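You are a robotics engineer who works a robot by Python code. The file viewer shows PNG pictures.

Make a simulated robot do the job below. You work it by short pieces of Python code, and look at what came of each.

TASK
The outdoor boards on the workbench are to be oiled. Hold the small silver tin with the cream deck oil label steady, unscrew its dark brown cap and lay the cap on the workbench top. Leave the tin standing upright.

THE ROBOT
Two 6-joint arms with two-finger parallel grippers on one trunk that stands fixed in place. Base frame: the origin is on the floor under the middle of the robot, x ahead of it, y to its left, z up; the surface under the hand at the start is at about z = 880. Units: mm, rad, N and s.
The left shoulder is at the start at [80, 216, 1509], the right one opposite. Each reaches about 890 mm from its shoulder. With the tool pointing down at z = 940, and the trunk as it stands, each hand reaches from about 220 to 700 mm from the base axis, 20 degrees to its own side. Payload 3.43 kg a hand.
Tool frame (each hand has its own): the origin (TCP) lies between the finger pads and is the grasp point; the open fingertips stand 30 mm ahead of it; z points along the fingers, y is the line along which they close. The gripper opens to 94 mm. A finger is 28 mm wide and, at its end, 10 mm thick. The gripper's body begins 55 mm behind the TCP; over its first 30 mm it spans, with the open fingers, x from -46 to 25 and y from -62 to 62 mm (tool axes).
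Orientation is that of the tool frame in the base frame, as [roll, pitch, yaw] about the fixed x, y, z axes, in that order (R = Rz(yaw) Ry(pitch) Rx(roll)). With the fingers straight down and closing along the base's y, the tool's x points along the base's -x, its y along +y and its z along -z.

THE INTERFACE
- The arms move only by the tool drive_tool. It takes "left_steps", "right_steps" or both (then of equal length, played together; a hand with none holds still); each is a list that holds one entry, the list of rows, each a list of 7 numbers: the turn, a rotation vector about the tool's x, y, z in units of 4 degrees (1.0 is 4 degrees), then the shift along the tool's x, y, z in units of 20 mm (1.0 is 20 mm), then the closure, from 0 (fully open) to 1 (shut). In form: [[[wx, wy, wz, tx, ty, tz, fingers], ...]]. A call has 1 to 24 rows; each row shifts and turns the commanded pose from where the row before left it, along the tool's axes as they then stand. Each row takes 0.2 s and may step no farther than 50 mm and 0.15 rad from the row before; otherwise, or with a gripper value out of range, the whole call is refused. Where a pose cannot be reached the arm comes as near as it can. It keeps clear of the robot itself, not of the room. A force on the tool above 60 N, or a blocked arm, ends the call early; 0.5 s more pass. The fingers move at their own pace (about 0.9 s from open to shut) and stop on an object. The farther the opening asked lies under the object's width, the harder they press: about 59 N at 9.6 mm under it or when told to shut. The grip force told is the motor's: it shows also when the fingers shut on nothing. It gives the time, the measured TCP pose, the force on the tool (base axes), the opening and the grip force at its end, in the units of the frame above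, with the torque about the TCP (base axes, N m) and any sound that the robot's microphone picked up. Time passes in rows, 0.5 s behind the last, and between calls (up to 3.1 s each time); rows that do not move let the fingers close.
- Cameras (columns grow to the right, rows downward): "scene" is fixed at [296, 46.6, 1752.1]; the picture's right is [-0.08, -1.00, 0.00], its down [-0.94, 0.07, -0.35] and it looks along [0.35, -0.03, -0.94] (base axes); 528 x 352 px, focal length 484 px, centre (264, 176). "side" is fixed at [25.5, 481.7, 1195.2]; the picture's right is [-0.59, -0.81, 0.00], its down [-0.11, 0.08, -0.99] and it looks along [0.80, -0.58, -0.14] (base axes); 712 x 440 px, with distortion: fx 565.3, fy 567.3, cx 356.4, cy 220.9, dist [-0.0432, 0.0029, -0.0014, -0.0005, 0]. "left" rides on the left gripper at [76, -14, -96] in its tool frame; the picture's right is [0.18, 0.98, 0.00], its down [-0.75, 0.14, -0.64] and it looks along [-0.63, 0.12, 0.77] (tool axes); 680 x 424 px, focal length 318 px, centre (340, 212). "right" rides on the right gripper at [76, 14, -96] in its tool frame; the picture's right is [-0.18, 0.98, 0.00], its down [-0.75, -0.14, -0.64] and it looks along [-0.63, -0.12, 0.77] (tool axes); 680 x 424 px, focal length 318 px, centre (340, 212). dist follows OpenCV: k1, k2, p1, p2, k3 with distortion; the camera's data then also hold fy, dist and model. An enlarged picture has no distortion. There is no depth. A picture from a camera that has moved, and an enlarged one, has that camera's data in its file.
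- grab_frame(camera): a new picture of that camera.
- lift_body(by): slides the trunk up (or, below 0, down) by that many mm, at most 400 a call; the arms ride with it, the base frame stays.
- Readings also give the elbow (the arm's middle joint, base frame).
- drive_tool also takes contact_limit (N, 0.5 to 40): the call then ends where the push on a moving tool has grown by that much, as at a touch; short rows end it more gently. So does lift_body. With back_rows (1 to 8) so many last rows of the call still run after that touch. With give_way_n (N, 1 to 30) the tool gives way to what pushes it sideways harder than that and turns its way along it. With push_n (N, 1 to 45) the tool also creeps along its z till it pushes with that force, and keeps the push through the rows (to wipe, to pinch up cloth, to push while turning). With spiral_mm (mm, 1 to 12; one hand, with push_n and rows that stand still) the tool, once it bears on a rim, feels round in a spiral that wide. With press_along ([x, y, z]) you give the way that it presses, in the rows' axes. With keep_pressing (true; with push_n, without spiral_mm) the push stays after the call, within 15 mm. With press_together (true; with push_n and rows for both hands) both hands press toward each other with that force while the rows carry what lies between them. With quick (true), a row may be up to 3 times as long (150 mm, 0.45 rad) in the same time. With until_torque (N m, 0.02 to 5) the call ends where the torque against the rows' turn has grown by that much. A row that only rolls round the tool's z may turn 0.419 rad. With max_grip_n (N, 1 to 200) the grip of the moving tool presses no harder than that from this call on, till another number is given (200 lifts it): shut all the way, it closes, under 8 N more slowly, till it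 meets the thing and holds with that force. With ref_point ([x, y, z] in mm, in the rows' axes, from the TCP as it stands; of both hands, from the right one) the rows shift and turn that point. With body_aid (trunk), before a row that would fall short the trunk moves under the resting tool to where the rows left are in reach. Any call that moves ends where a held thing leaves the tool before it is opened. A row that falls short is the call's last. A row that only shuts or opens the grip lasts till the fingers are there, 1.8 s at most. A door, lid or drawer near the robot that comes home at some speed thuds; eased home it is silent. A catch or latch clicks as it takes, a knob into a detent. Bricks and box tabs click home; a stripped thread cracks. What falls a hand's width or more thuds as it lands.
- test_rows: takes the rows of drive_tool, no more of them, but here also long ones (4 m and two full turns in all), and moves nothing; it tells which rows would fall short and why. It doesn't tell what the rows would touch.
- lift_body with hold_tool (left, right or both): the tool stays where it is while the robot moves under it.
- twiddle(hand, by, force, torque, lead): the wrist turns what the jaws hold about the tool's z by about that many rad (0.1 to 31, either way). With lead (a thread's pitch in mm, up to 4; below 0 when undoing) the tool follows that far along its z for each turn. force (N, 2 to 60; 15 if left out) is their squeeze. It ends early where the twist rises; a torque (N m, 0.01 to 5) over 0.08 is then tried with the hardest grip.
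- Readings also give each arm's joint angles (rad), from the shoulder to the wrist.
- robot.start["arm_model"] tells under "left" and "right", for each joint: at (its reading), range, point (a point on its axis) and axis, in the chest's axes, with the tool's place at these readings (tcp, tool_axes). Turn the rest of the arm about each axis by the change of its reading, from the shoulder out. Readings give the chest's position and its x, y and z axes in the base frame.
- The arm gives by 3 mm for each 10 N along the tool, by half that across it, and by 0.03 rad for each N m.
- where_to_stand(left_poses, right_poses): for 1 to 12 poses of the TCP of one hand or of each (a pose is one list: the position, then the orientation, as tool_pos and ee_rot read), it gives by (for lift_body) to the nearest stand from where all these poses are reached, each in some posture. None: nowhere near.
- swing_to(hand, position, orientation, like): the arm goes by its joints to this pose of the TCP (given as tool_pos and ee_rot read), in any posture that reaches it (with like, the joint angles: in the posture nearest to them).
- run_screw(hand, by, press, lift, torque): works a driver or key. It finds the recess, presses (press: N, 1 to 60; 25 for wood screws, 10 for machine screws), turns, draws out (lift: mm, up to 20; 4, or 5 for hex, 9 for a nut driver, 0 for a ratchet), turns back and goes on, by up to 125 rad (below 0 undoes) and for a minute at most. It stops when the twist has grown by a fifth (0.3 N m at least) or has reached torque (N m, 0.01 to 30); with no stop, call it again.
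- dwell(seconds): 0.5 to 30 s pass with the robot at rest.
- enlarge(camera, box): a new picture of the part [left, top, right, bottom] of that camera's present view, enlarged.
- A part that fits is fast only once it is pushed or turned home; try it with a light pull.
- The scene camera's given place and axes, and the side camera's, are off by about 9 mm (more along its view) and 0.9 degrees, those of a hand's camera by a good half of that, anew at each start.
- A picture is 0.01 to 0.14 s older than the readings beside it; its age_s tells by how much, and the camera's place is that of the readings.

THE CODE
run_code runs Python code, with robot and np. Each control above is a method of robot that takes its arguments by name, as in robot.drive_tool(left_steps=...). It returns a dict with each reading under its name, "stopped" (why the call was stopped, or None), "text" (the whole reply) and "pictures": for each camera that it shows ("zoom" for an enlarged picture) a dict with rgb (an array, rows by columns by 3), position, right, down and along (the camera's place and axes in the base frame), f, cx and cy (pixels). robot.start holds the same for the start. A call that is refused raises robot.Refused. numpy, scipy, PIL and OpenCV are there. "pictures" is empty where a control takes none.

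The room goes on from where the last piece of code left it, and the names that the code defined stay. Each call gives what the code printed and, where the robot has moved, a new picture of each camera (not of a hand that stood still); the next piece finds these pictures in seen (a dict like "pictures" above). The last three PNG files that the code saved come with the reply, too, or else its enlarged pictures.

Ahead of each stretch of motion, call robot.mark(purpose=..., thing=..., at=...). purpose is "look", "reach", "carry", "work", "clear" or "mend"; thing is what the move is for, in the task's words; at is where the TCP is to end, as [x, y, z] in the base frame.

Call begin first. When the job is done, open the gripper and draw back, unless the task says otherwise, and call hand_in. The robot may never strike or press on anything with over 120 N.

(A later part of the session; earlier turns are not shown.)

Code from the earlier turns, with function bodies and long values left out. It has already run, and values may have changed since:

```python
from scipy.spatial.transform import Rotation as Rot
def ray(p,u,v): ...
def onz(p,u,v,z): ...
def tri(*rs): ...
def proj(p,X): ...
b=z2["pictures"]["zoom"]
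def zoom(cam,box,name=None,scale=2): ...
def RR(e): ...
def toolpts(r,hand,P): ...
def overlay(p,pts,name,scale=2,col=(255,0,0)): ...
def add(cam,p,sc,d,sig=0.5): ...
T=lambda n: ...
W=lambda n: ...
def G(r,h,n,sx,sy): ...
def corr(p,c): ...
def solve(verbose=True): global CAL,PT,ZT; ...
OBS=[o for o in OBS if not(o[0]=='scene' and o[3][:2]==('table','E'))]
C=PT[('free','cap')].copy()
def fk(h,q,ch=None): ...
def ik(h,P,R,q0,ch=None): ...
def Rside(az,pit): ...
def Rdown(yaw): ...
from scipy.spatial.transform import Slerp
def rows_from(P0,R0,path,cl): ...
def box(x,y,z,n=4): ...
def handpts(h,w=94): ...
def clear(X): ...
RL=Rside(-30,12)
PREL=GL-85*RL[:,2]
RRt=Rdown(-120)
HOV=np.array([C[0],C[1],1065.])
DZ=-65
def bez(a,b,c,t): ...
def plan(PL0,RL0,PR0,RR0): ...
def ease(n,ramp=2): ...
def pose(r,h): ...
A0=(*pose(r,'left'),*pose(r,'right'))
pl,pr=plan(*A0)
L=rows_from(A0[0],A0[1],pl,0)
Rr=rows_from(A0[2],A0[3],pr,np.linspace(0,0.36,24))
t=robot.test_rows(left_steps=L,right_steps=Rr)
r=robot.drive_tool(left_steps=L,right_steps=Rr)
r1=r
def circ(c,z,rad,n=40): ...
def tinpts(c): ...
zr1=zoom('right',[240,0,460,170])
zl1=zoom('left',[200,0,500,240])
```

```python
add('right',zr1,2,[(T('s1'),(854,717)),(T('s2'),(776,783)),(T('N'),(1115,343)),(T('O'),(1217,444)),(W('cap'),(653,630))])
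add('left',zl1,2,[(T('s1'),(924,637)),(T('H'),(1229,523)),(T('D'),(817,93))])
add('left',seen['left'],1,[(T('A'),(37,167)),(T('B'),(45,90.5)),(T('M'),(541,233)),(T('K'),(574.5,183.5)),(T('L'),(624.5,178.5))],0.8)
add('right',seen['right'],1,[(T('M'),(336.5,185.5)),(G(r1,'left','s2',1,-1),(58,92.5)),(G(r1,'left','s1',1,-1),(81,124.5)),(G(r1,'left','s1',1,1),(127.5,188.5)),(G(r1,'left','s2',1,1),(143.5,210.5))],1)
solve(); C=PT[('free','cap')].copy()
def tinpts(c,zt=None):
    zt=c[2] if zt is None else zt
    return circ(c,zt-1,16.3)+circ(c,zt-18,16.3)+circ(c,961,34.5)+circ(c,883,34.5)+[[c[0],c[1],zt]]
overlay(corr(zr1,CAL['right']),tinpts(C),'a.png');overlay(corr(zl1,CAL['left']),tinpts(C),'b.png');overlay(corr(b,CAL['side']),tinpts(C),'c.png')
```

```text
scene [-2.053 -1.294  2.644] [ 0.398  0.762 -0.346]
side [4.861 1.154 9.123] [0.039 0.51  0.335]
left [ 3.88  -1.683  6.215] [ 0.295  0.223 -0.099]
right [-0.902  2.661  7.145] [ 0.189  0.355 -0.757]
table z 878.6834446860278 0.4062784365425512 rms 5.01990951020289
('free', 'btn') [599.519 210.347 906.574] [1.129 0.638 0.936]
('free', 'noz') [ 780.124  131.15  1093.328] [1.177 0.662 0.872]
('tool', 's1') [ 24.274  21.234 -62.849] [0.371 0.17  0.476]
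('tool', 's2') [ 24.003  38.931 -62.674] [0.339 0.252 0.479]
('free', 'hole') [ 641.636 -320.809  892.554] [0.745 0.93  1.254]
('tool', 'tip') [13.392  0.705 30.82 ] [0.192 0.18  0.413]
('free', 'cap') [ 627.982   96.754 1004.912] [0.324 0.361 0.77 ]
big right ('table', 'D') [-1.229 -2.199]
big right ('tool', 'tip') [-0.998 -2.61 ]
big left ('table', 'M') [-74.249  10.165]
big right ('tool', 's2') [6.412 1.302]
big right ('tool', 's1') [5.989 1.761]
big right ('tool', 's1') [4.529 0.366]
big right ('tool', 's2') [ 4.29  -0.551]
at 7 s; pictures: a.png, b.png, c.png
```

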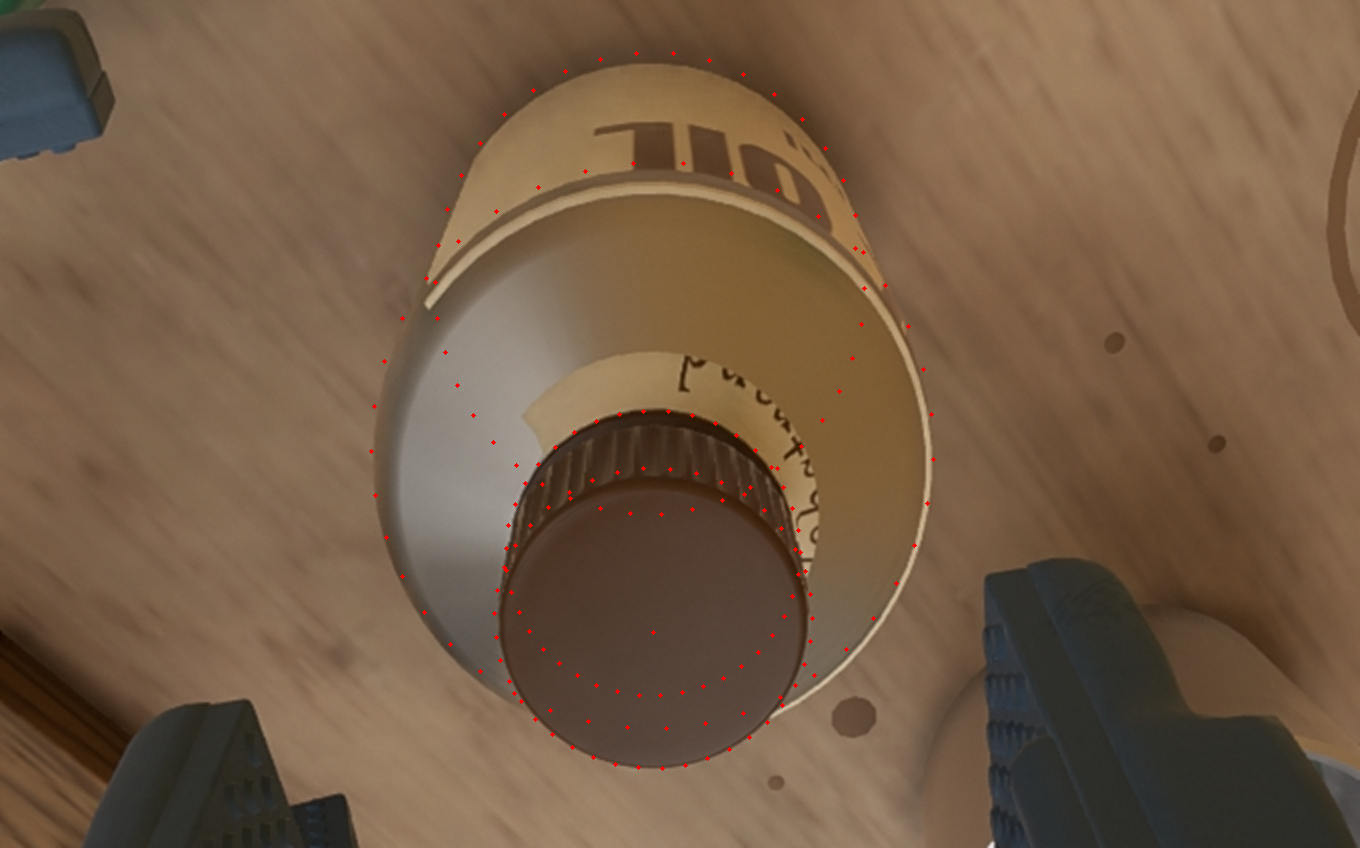

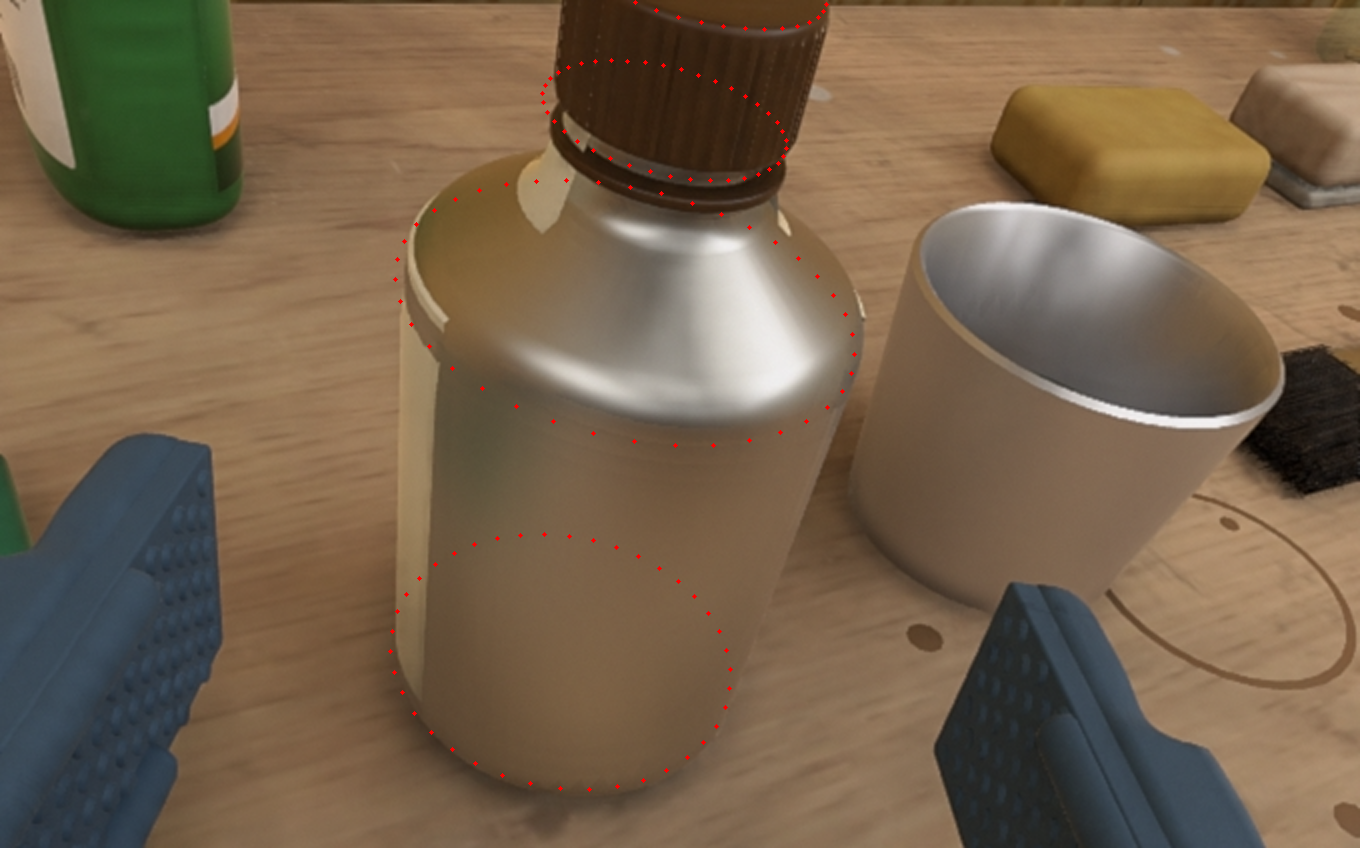

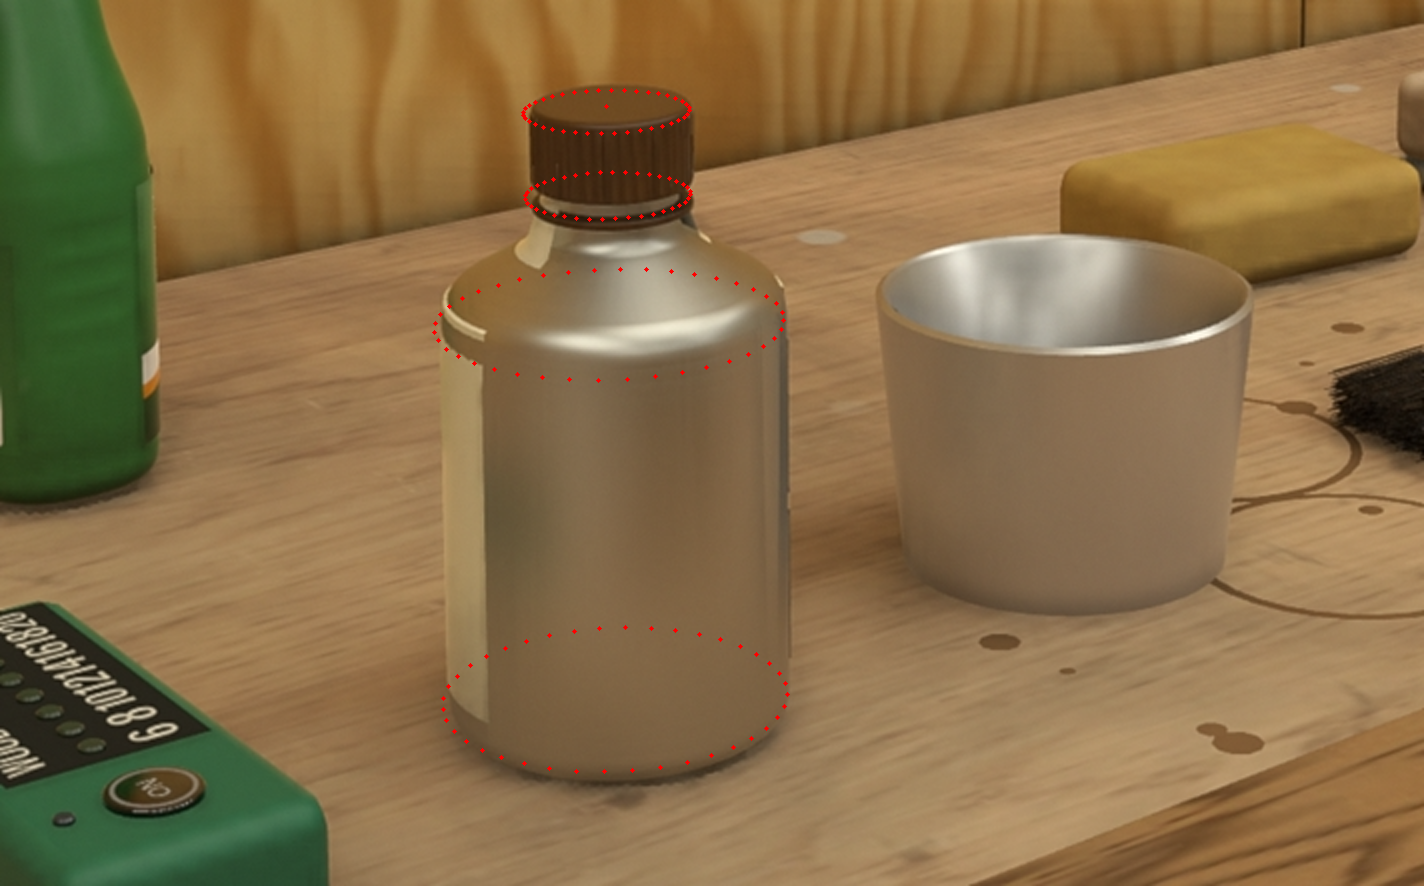

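```python
OBS=[o for o in OBS if not(o[0]=='left' and o[3][:2]==('table','M'))]
def line(P0,R0,P1,R1,n):
    sl=Slerp([0,1],Rot.from_matrix([R0,R1])); return [(P0+(np.array(P1)-P0)*t,sl(t).as_matrix()) for t in ease(n)]
GL=np.array([627.5,96,941.])
P0,R0=pose(r,'left')
robot.mark(purpose="reach",thing="small silver deck oil tin",at=GL.tolist())
L=rows_from(P0,R0,line(P0,R0,GL,RL,7),0)
L[0]+=[[0,0,0,0,0,0,0],[0,0,0,0,0,0,1]]
r=robot.drive_tool(left_steps=L,max_grip_n=45); print(r['text']); r2=r
zr2=zoom('right',[240,0,460,170]); overlay(corr(zr2,CAL['right']),tinpts(C),'a.png')
```

```text
t: 9.8
left_tool_pos: [626.8, 96.3, 943.9]
left_ee_rot: [-3.137, -1.363, -0.522]
left_wrist_force: [-0.7, 0.3, 1.1]
left_mean force: [-0.08, -0.07, 0.28]
left_moment: [0.0, 0.04, -0.03]
left_width: 70.0
left_grasp_force: 41.3
left_joint angles: [-0.052, 0.089, 0.0, 1.285, 1.499, -0.456, 1.546]
left_elbow: [150.6, 214.2, 1085.1]
right_tool_pos: [625.6, 96.5, 1066.3]
right_ee_rot: [-3.138, 0.001, 1.049]
right_wrist_force: [0.0, 0.7, 0.8]
right_mean force: [-0.05, -0.04, 0.16]
right_moment: [0.02, 0.0, -0.01]
right_width: 59.9
right_grasp_force: 0.1
right_joint angles: [-0.52, 0.916, 0.0, 0.829, 0.002, -1.749, 2.611]
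right_elbow: [346.5, -63.7, 1252.7]
left joints allow a turn about the tool's z of: [4.538, -1.396]
trunk travel left (down, up): [-775.0, 65.0]
chest position: [-0.5, -0.3, 1443.2]
chest axes: [[1.0, 0.0, -0.0001], [0.0, 1.0, 0.0], [0.0001, 0.0, 1.0]]
at 10 s; pictures: scene, left, side, a.png
```

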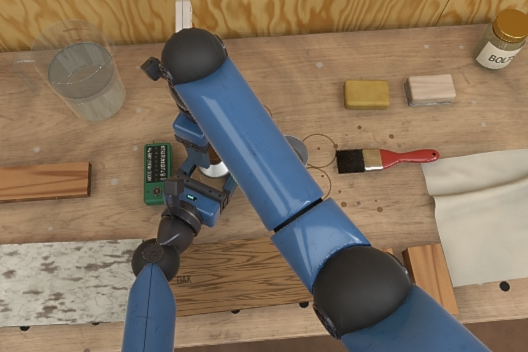

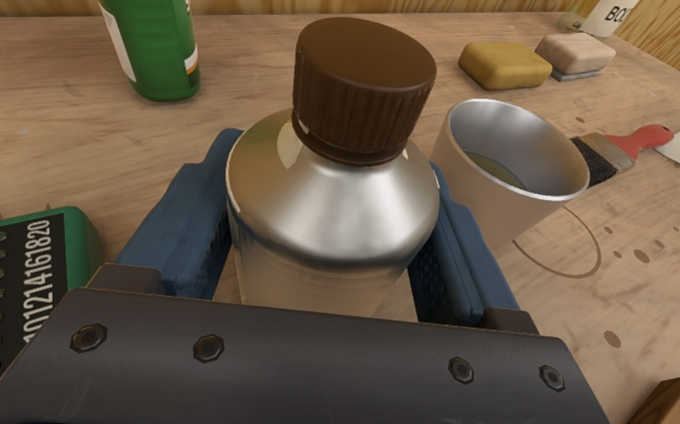

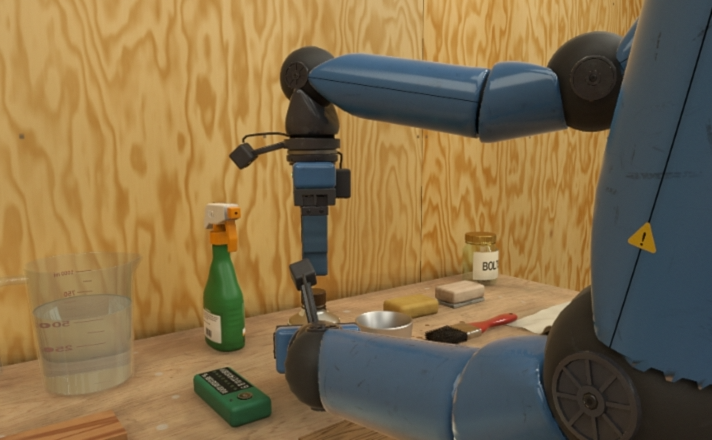

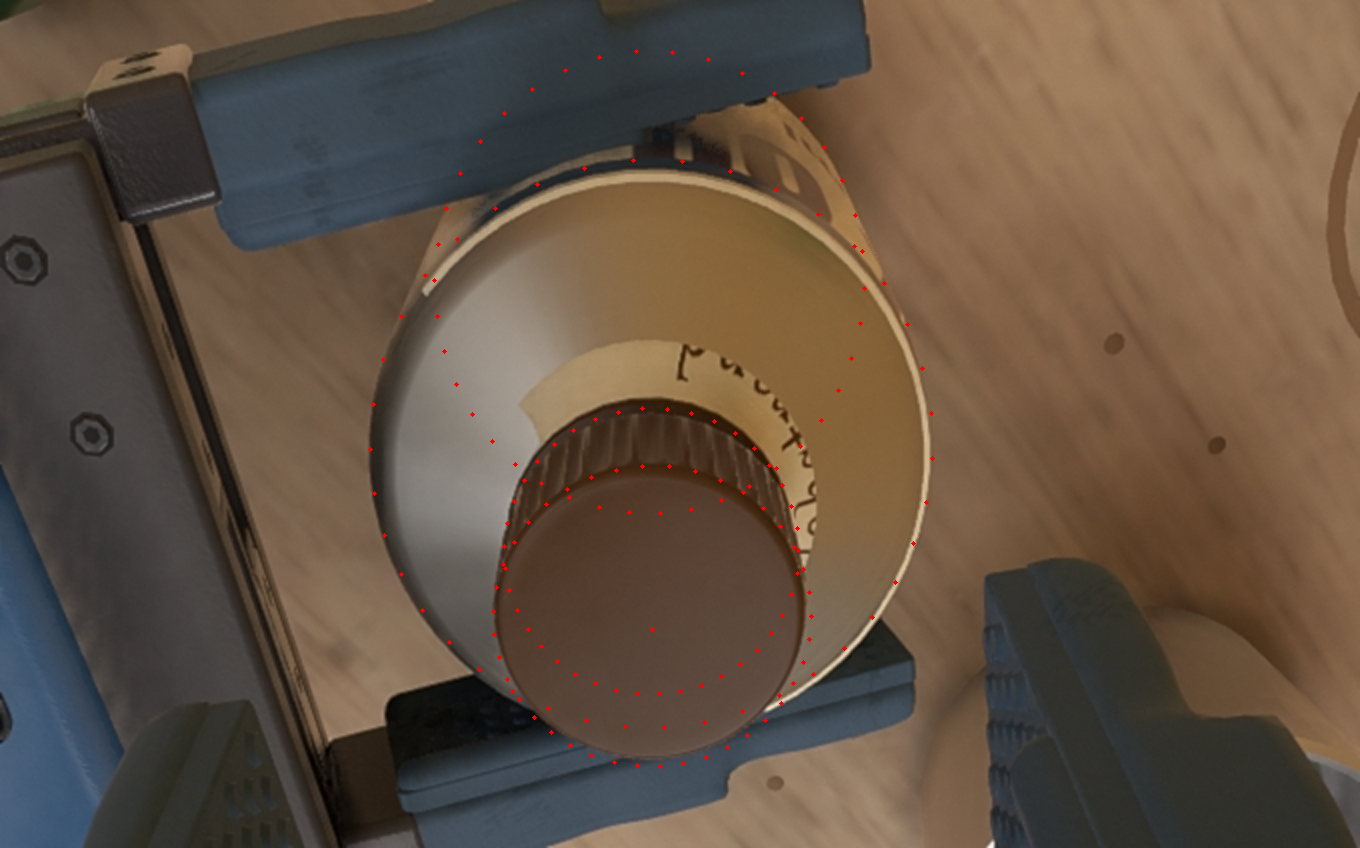

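```python
GR=np.array([627.8,97.2,1022.3])
P0,R0=pose(r,'right'); P0=(P0+HOV)/2
robot.mark(purpose="reach",thing="dark brown cap",at=GR.tolist())
Rr=rows_from(P0,RRt,line(P0,RRt,GR,RRt,5),np.linspace(0.38,0.5,5))
Rr[0]+=[[0,0,0,0,0,0,.5],[0,0,0,0,0,0,1],[0,0,0,0,0,0,1]]
r=robot.drive_tool(right_steps=Rr,max_grip_n=55); print(r['text']); r3=r
zl3=zoom('left',[200,0,520,240],'a.png'); zs3=zoom('side',[255,240,375,350],'b.png'); zr3=zoom('right',[240,80,460,260],'c.png')
```

```text
t: 12.4
left_tool_pos: [626.7, 96.4, 943.9]
left_ee_rot: [-3.137, -1.363, -0.522]
left_wrist_force: [-0.2, 0.6, 2.5]
left_mean force: [-0.46, -0.09, 1.73]
left_moment: [0.05, -0.02, -0.02]
left_width: 70.0
left_grasp_force: 41.2
left_joint angles: [-0.052, 0.089, 0.0, 1.285, 1.499, -0.456, 1.546]
left_elbow: [150.6, 214.2, 1085.1]
right_tool_pos: [627.9, 97.0, 1022.7]
right_ee_rot: [-3.14, -0.001, 1.049]
right_wrist_force: [1.8, -0.2, 0.4]
right_mean force: [0.33, -0.17, 0.22]
right_moment: [0.0, 0.0, 0.0]
right_width: 30.2
right_grasp_force: 59.0
right_joint angles: [-0.518, 0.927, 0.0, 0.674, 0.003, -1.6, 2.611]
right_elbow: [349.2, -61.0, 1255.0]
right joints allow a turn about the tool's z of: [0.349, -5.585]
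trunk travel left (down, up): [-775.0, 65.0]
chest position: [-0.6, -0.4, 1443.2]
chest axes: [[1.0, 0.0, 0.0], [0.0, 1.0, 0.0], [0.0, 0.0, 1.0]]
at 12 s; pictures: scene, right, side, a.png, b.png, c.png
```

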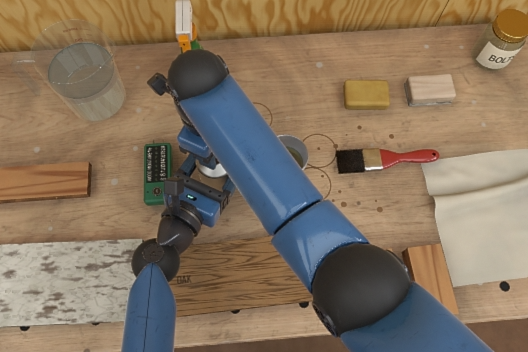

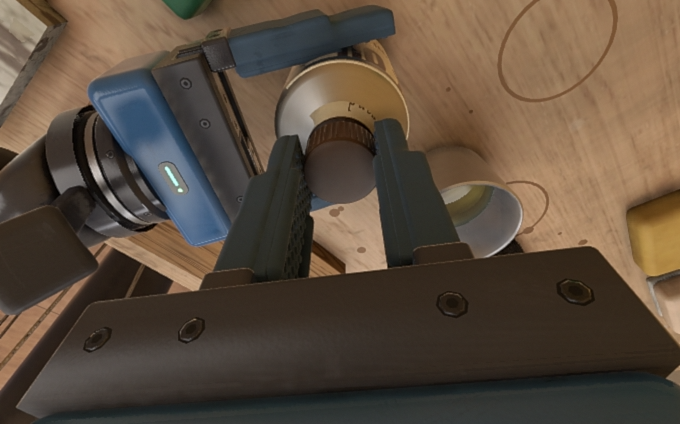

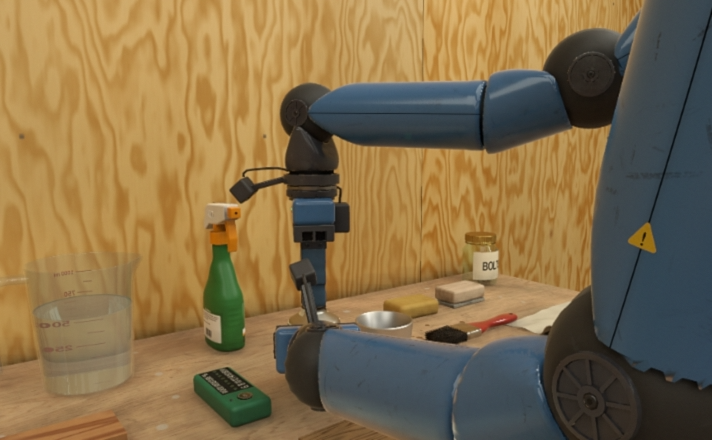

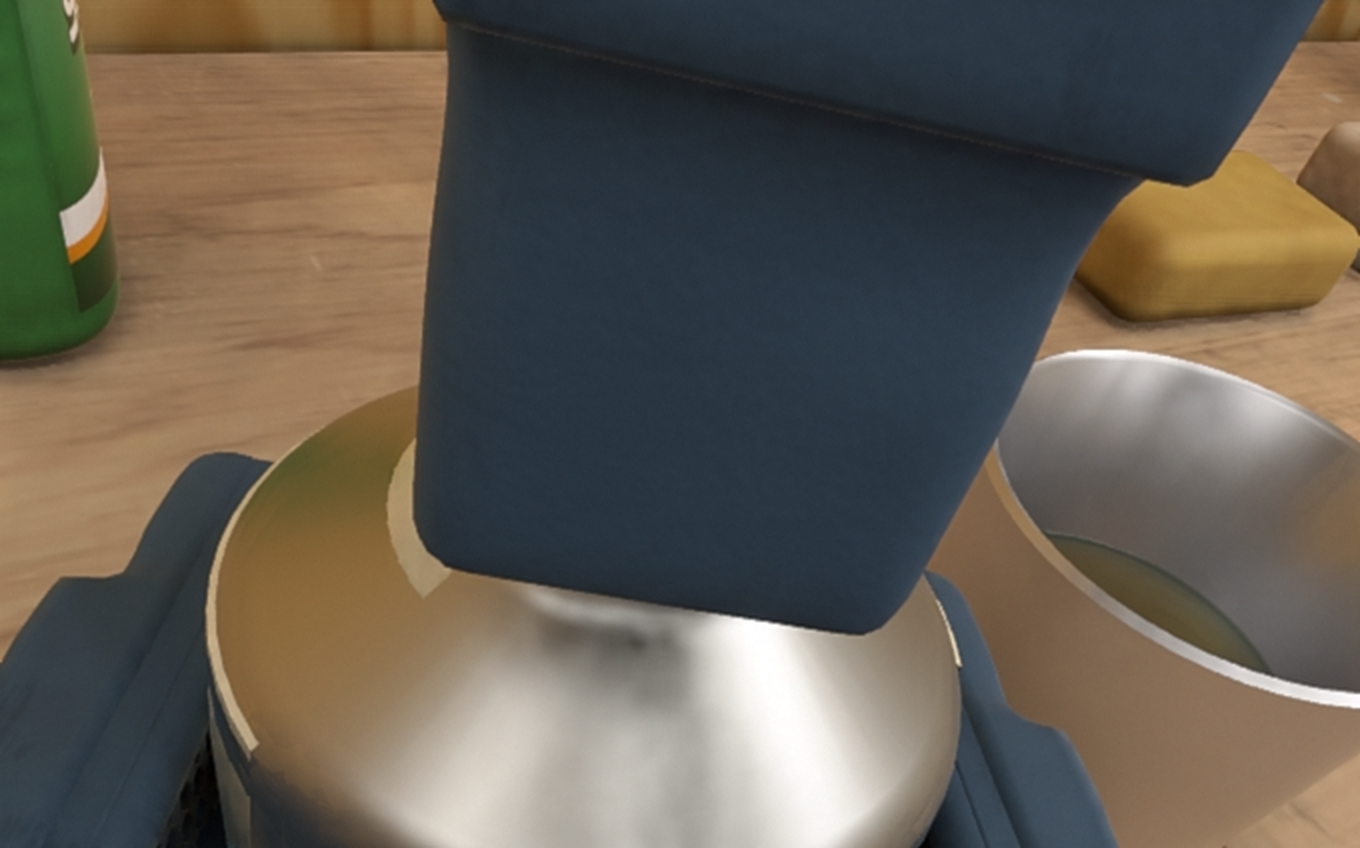

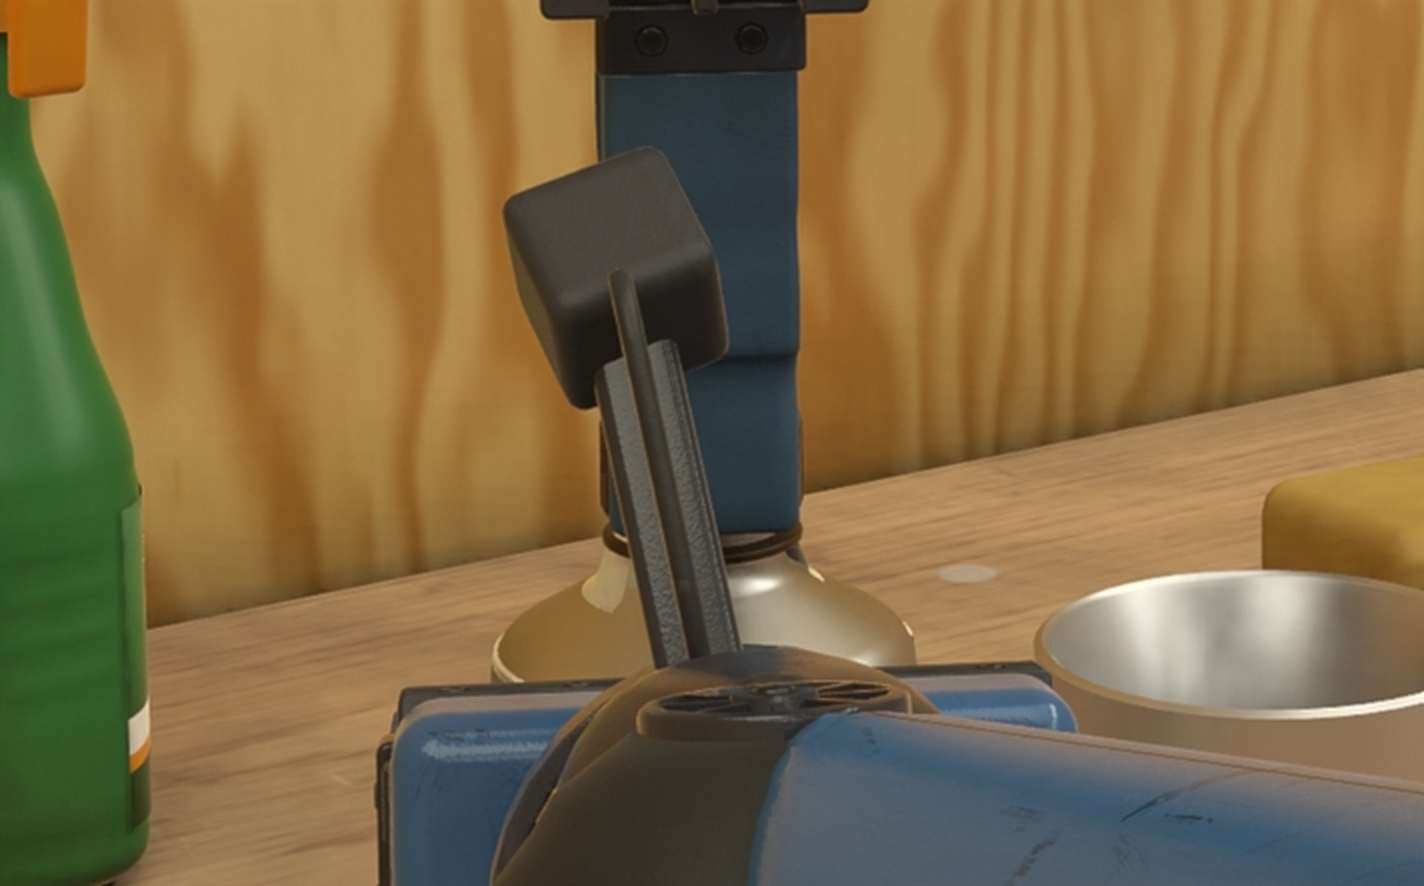

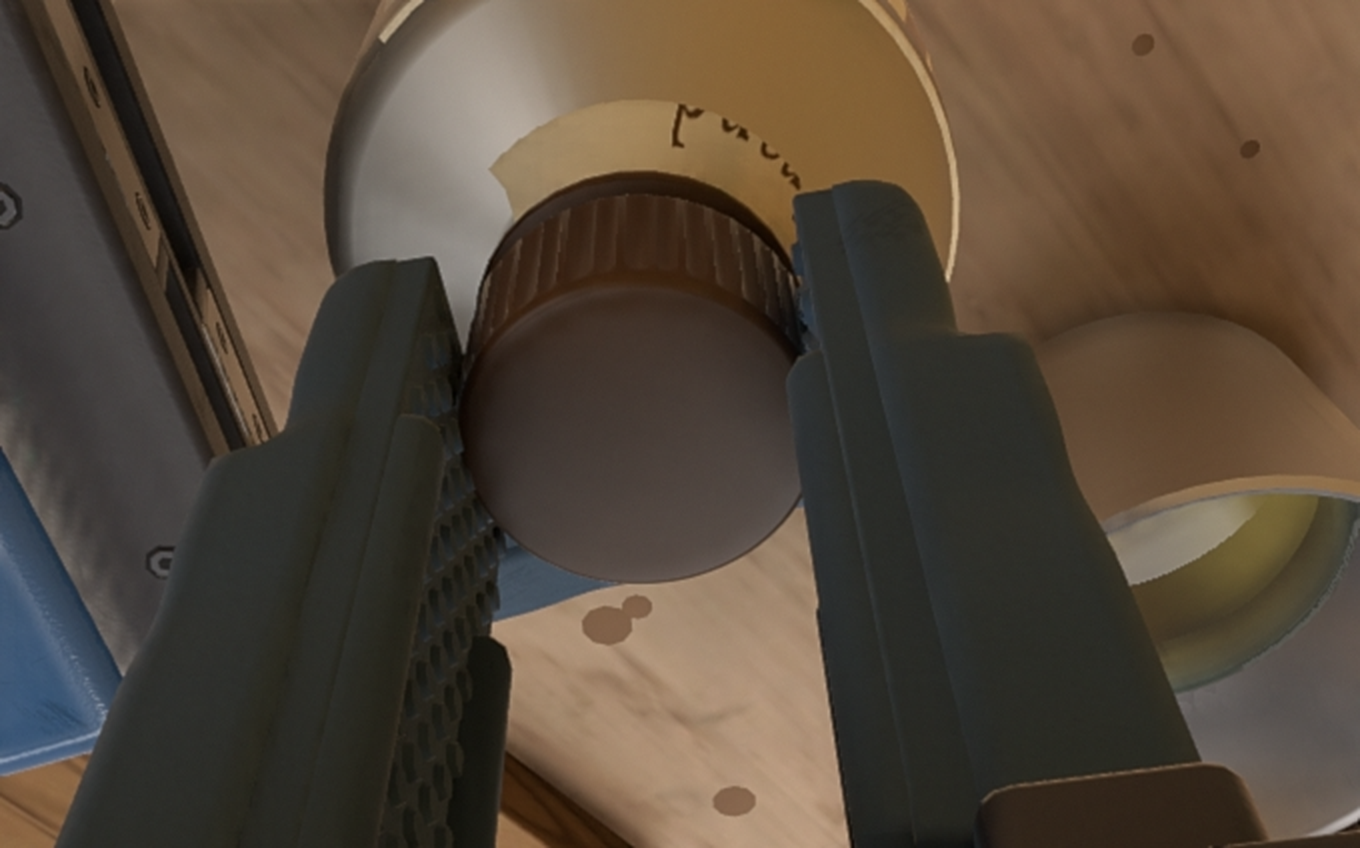

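```python
def turn_rows(angs,lead=3.0): return [[[0,0,float(-a/np.radians(4)),0,0,float(-a/(2*np.pi)*lead/20),1] for a in angs]]
robot.mark(purpose="work",thing="dark brown cap",at=[627.8,97.2,1025.0])
print(robot.test_rows(right_steps=turn_rows([0.3]*18))['text'])
r=robot.drive_tool(right_steps=turn_rows([0.08,0.12]+[0.148]*9)); print(r['text']); r4=r
zl4=zoom('left',[200,0,520,240],'a.png'); zs4=zoom('side',[255,240,375,350],'b.png'); zr4=zoom('right',[240,80,460,260],'c.png')
```

```text
every row is in reach
t: 15.0
left_tool_pos: [626.7, 96.5, 944.0]
left_ee_rot: [-3.127, -1.362, -0.531]
left_wrist_force: [-1.4, 0.4, 2.4]
left_moment: [0.0, -0.08, 0.07]
left_width: 70.0
left_grasp_force: 40.9
left_joint angles: [-0.052, 0.087, 0.0, 1.285, 1.503, -0.454, 1.541]
left_elbow: [148.3, 211.1, 1086.4]
right_tool_pos: [627.3, 98.7, 1023.6]
right_ee_rot: [3.141, -0.003, 2.578]
right_wrist_force: [1.7, -0.9, -1.9]
right_moment: [-0.12, -0.07, -0.02]
right_width: 30.2
right_grasp_force: 59.4
right_joint angles: [-0.52, 0.923, 0.0, 0.686, 0.0, -1.609, 1.084]
right_elbow: [351.1, -60.7, 1253.1]
right joints allow a turn about the tool's z of: [1.92, -4.014]
trunk travel left (down, up): [-775.0, 65.0]
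chest position: [-0.3, -0.4, 1443.2]
chest axes: [[1.0, -0.0001, -0.0003], [0.0001, 1.0, 0.0001], [0.0003, -0.0001, 1.0]]
at 15 s; pictures: scene, right, side, a.png, b.png, c.png
```

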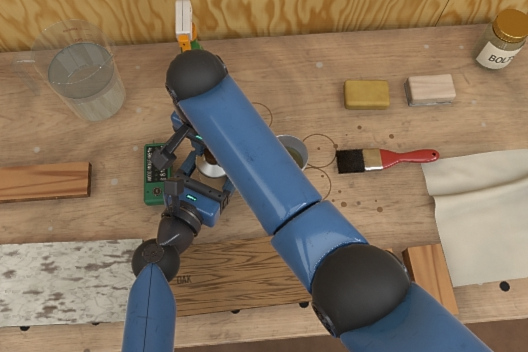

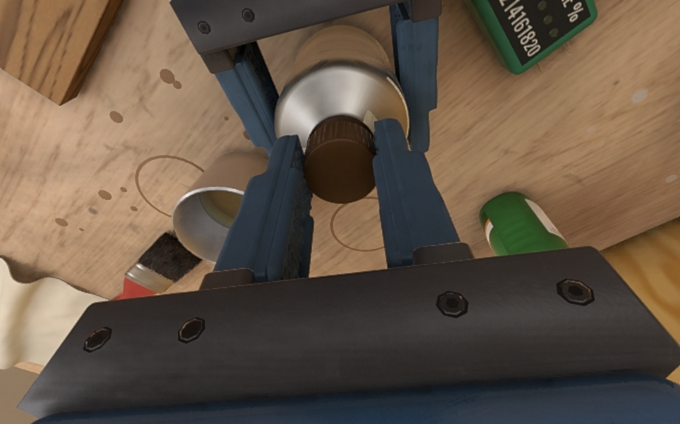

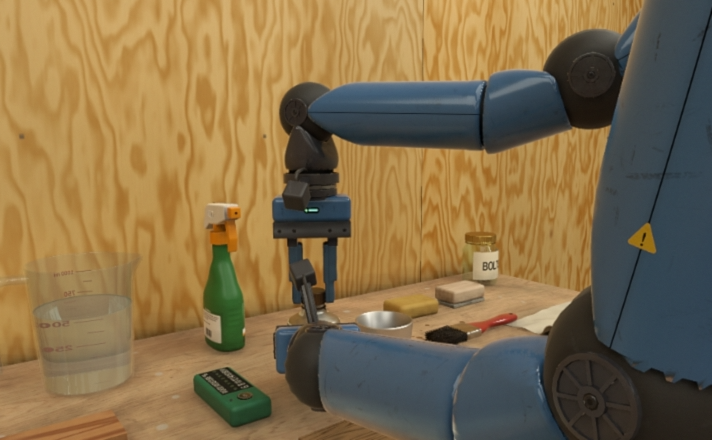

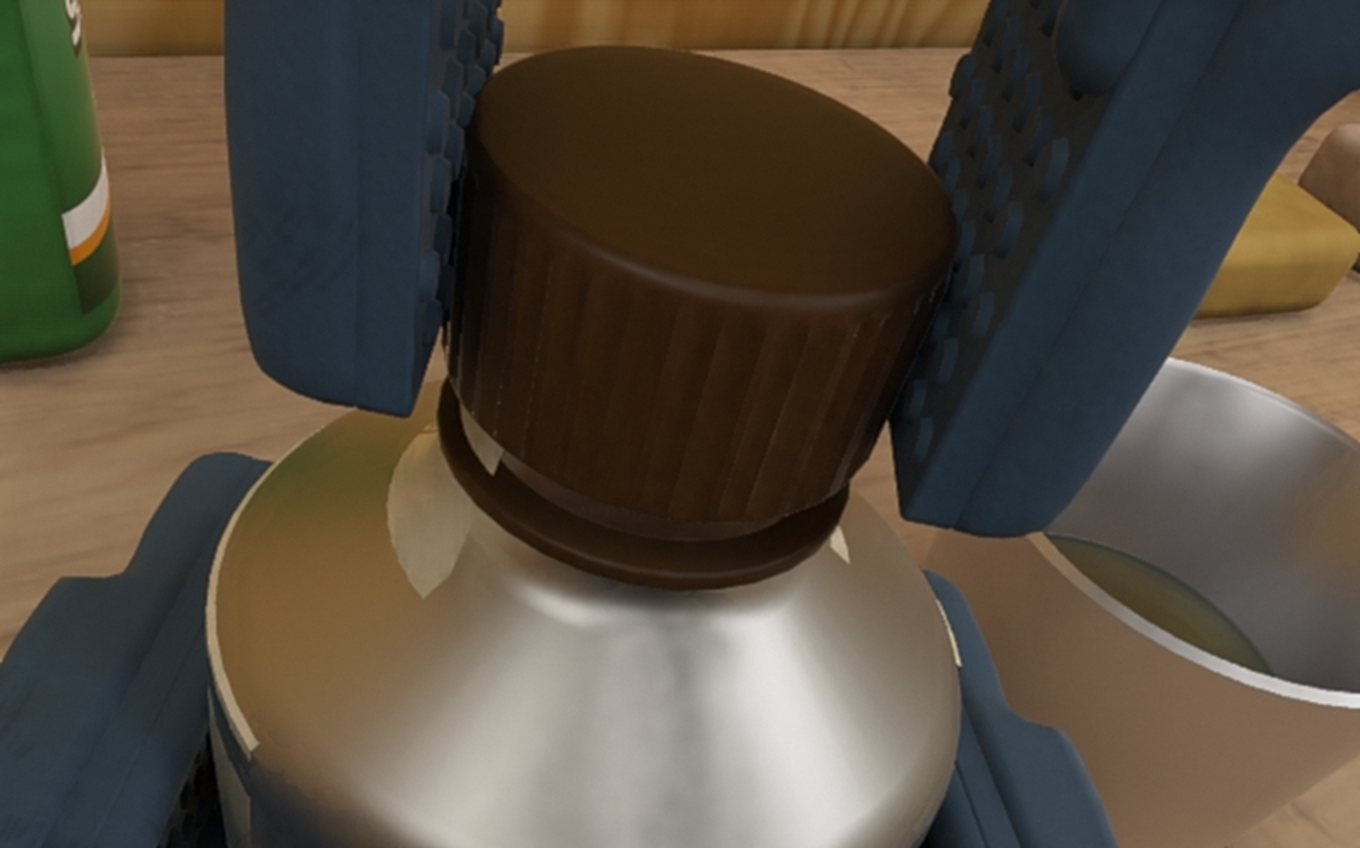

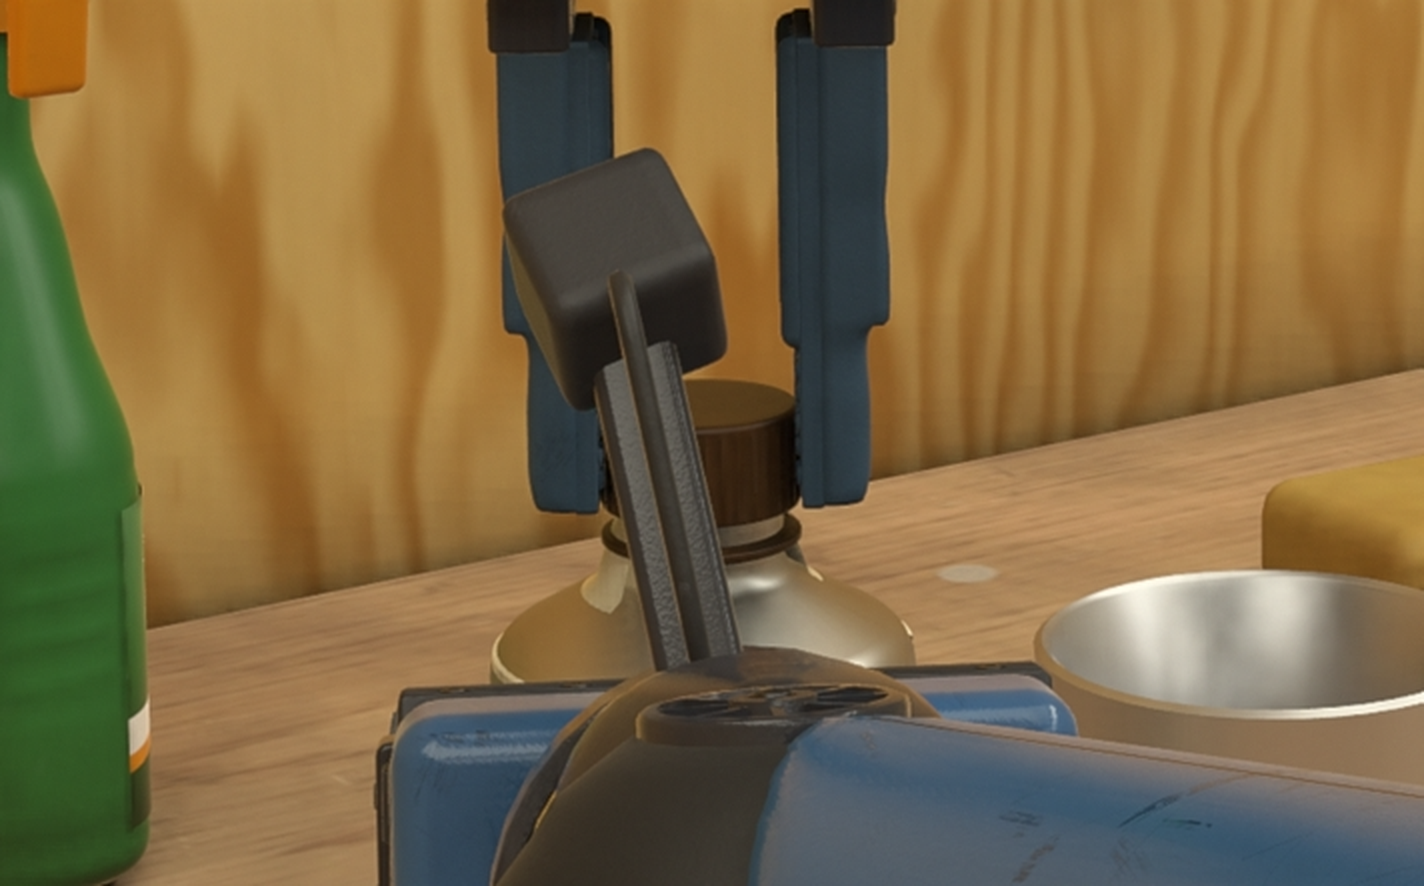

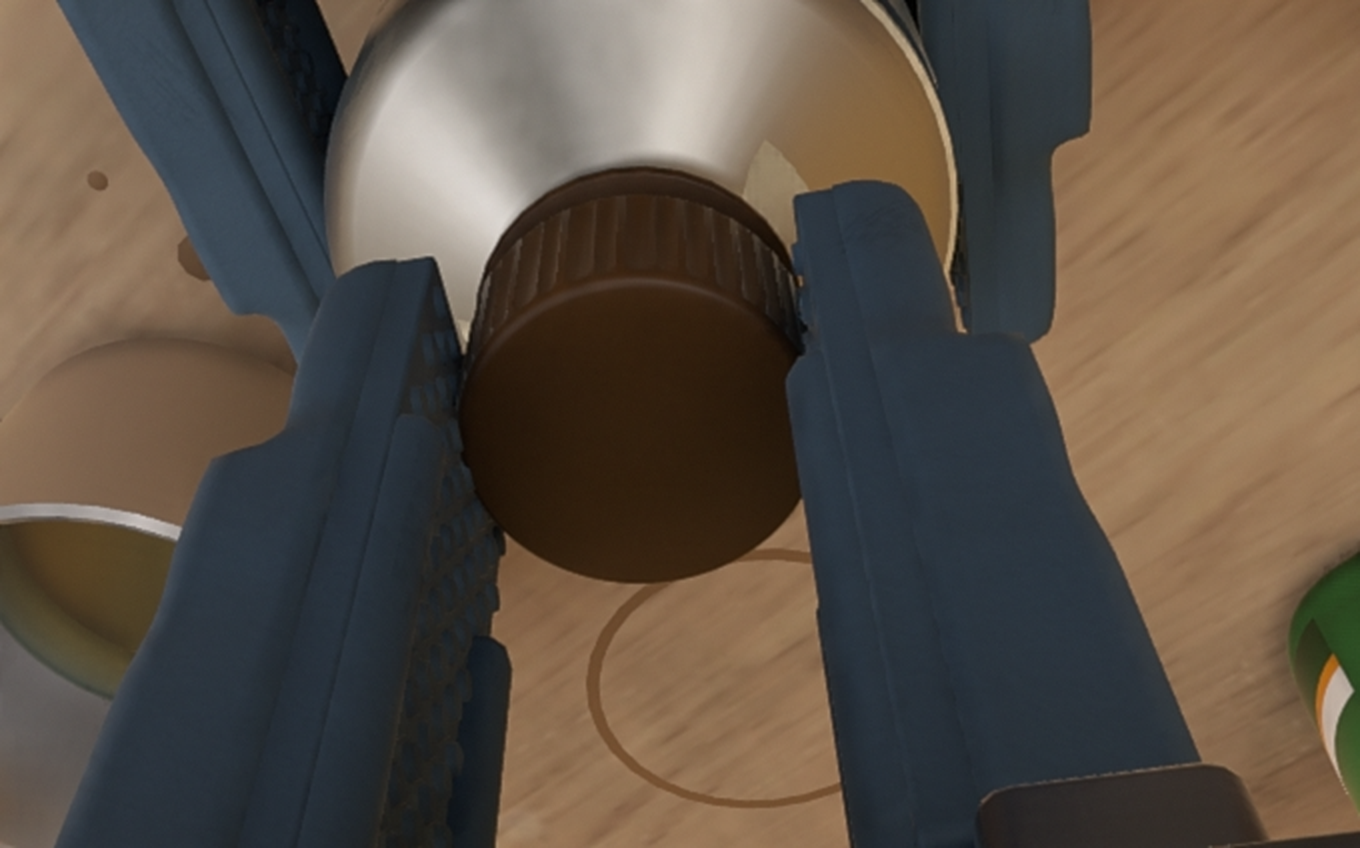

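```python
try:
    r=robot.drive_tool(right_steps=turn_rows([0.15]+[0.28]*13+[0.13,0,0]))
except robot.Refused as e:
    print('refused',e)
else:
    print(r['text']); r5=r
    zl5=zoom('left',[200,0,520,240],'a.png'); zs5=zoom('side',[255,240,375,350],'b.png'); zr5=zoom('right',[240,80,460,260],'c.png')
```

```text
t: 18.4
left_tool_pos: [626.7, 96.6, 943.9]
left_ee_rot: [-3.135, -1.363, -0.525]
left_wrist_force: [-0.8, 1.1, 1.8]
left_mean force: [-1.28, 1.08, 2.06]
left_moment: [0.0, -0.03, -0.01]
left_width: 70.0
left_grasp_force: 40.8
left_joint angles: [-0.052, 0.089, 0.0, 1.285, 1.497, -0.457, 1.546]
left_elbow: [145.8, 211.7, 1088.3]
right_tool_pos: [627.6, 98.6, 1025.2]
right_ee_rot: [-3.14, -0.005, 0.212]
right_wrist_force: [1.6, 0.1, 0.3]
right_mean force: [1.81, -0.6, 0.8]
right_moment: [0.01, 0.0, 0.02]
right_width: 30.2
right_grasp_force: 59.2
right_joint angles: [-0.52, 0.922, 0.0, 0.695, 0.0, -1.613, -2.836]
right_elbow: [351.1, -60.7, 1253.1]
right joints allow a turn about the tool's z of: [5.76, -0.175]
trunk travel left (down, up): [-775.0, 65.0]
chest position: [-0.6, -0.2, 1443.2]
chest axes: [[1.0, 0.0, -0.0001], [0.0, 1.0, 0.0], [0.0001, 0.0, 1.0]]
at 18 s; pictures: scene, right, side, a.png, b.png, c.png
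```

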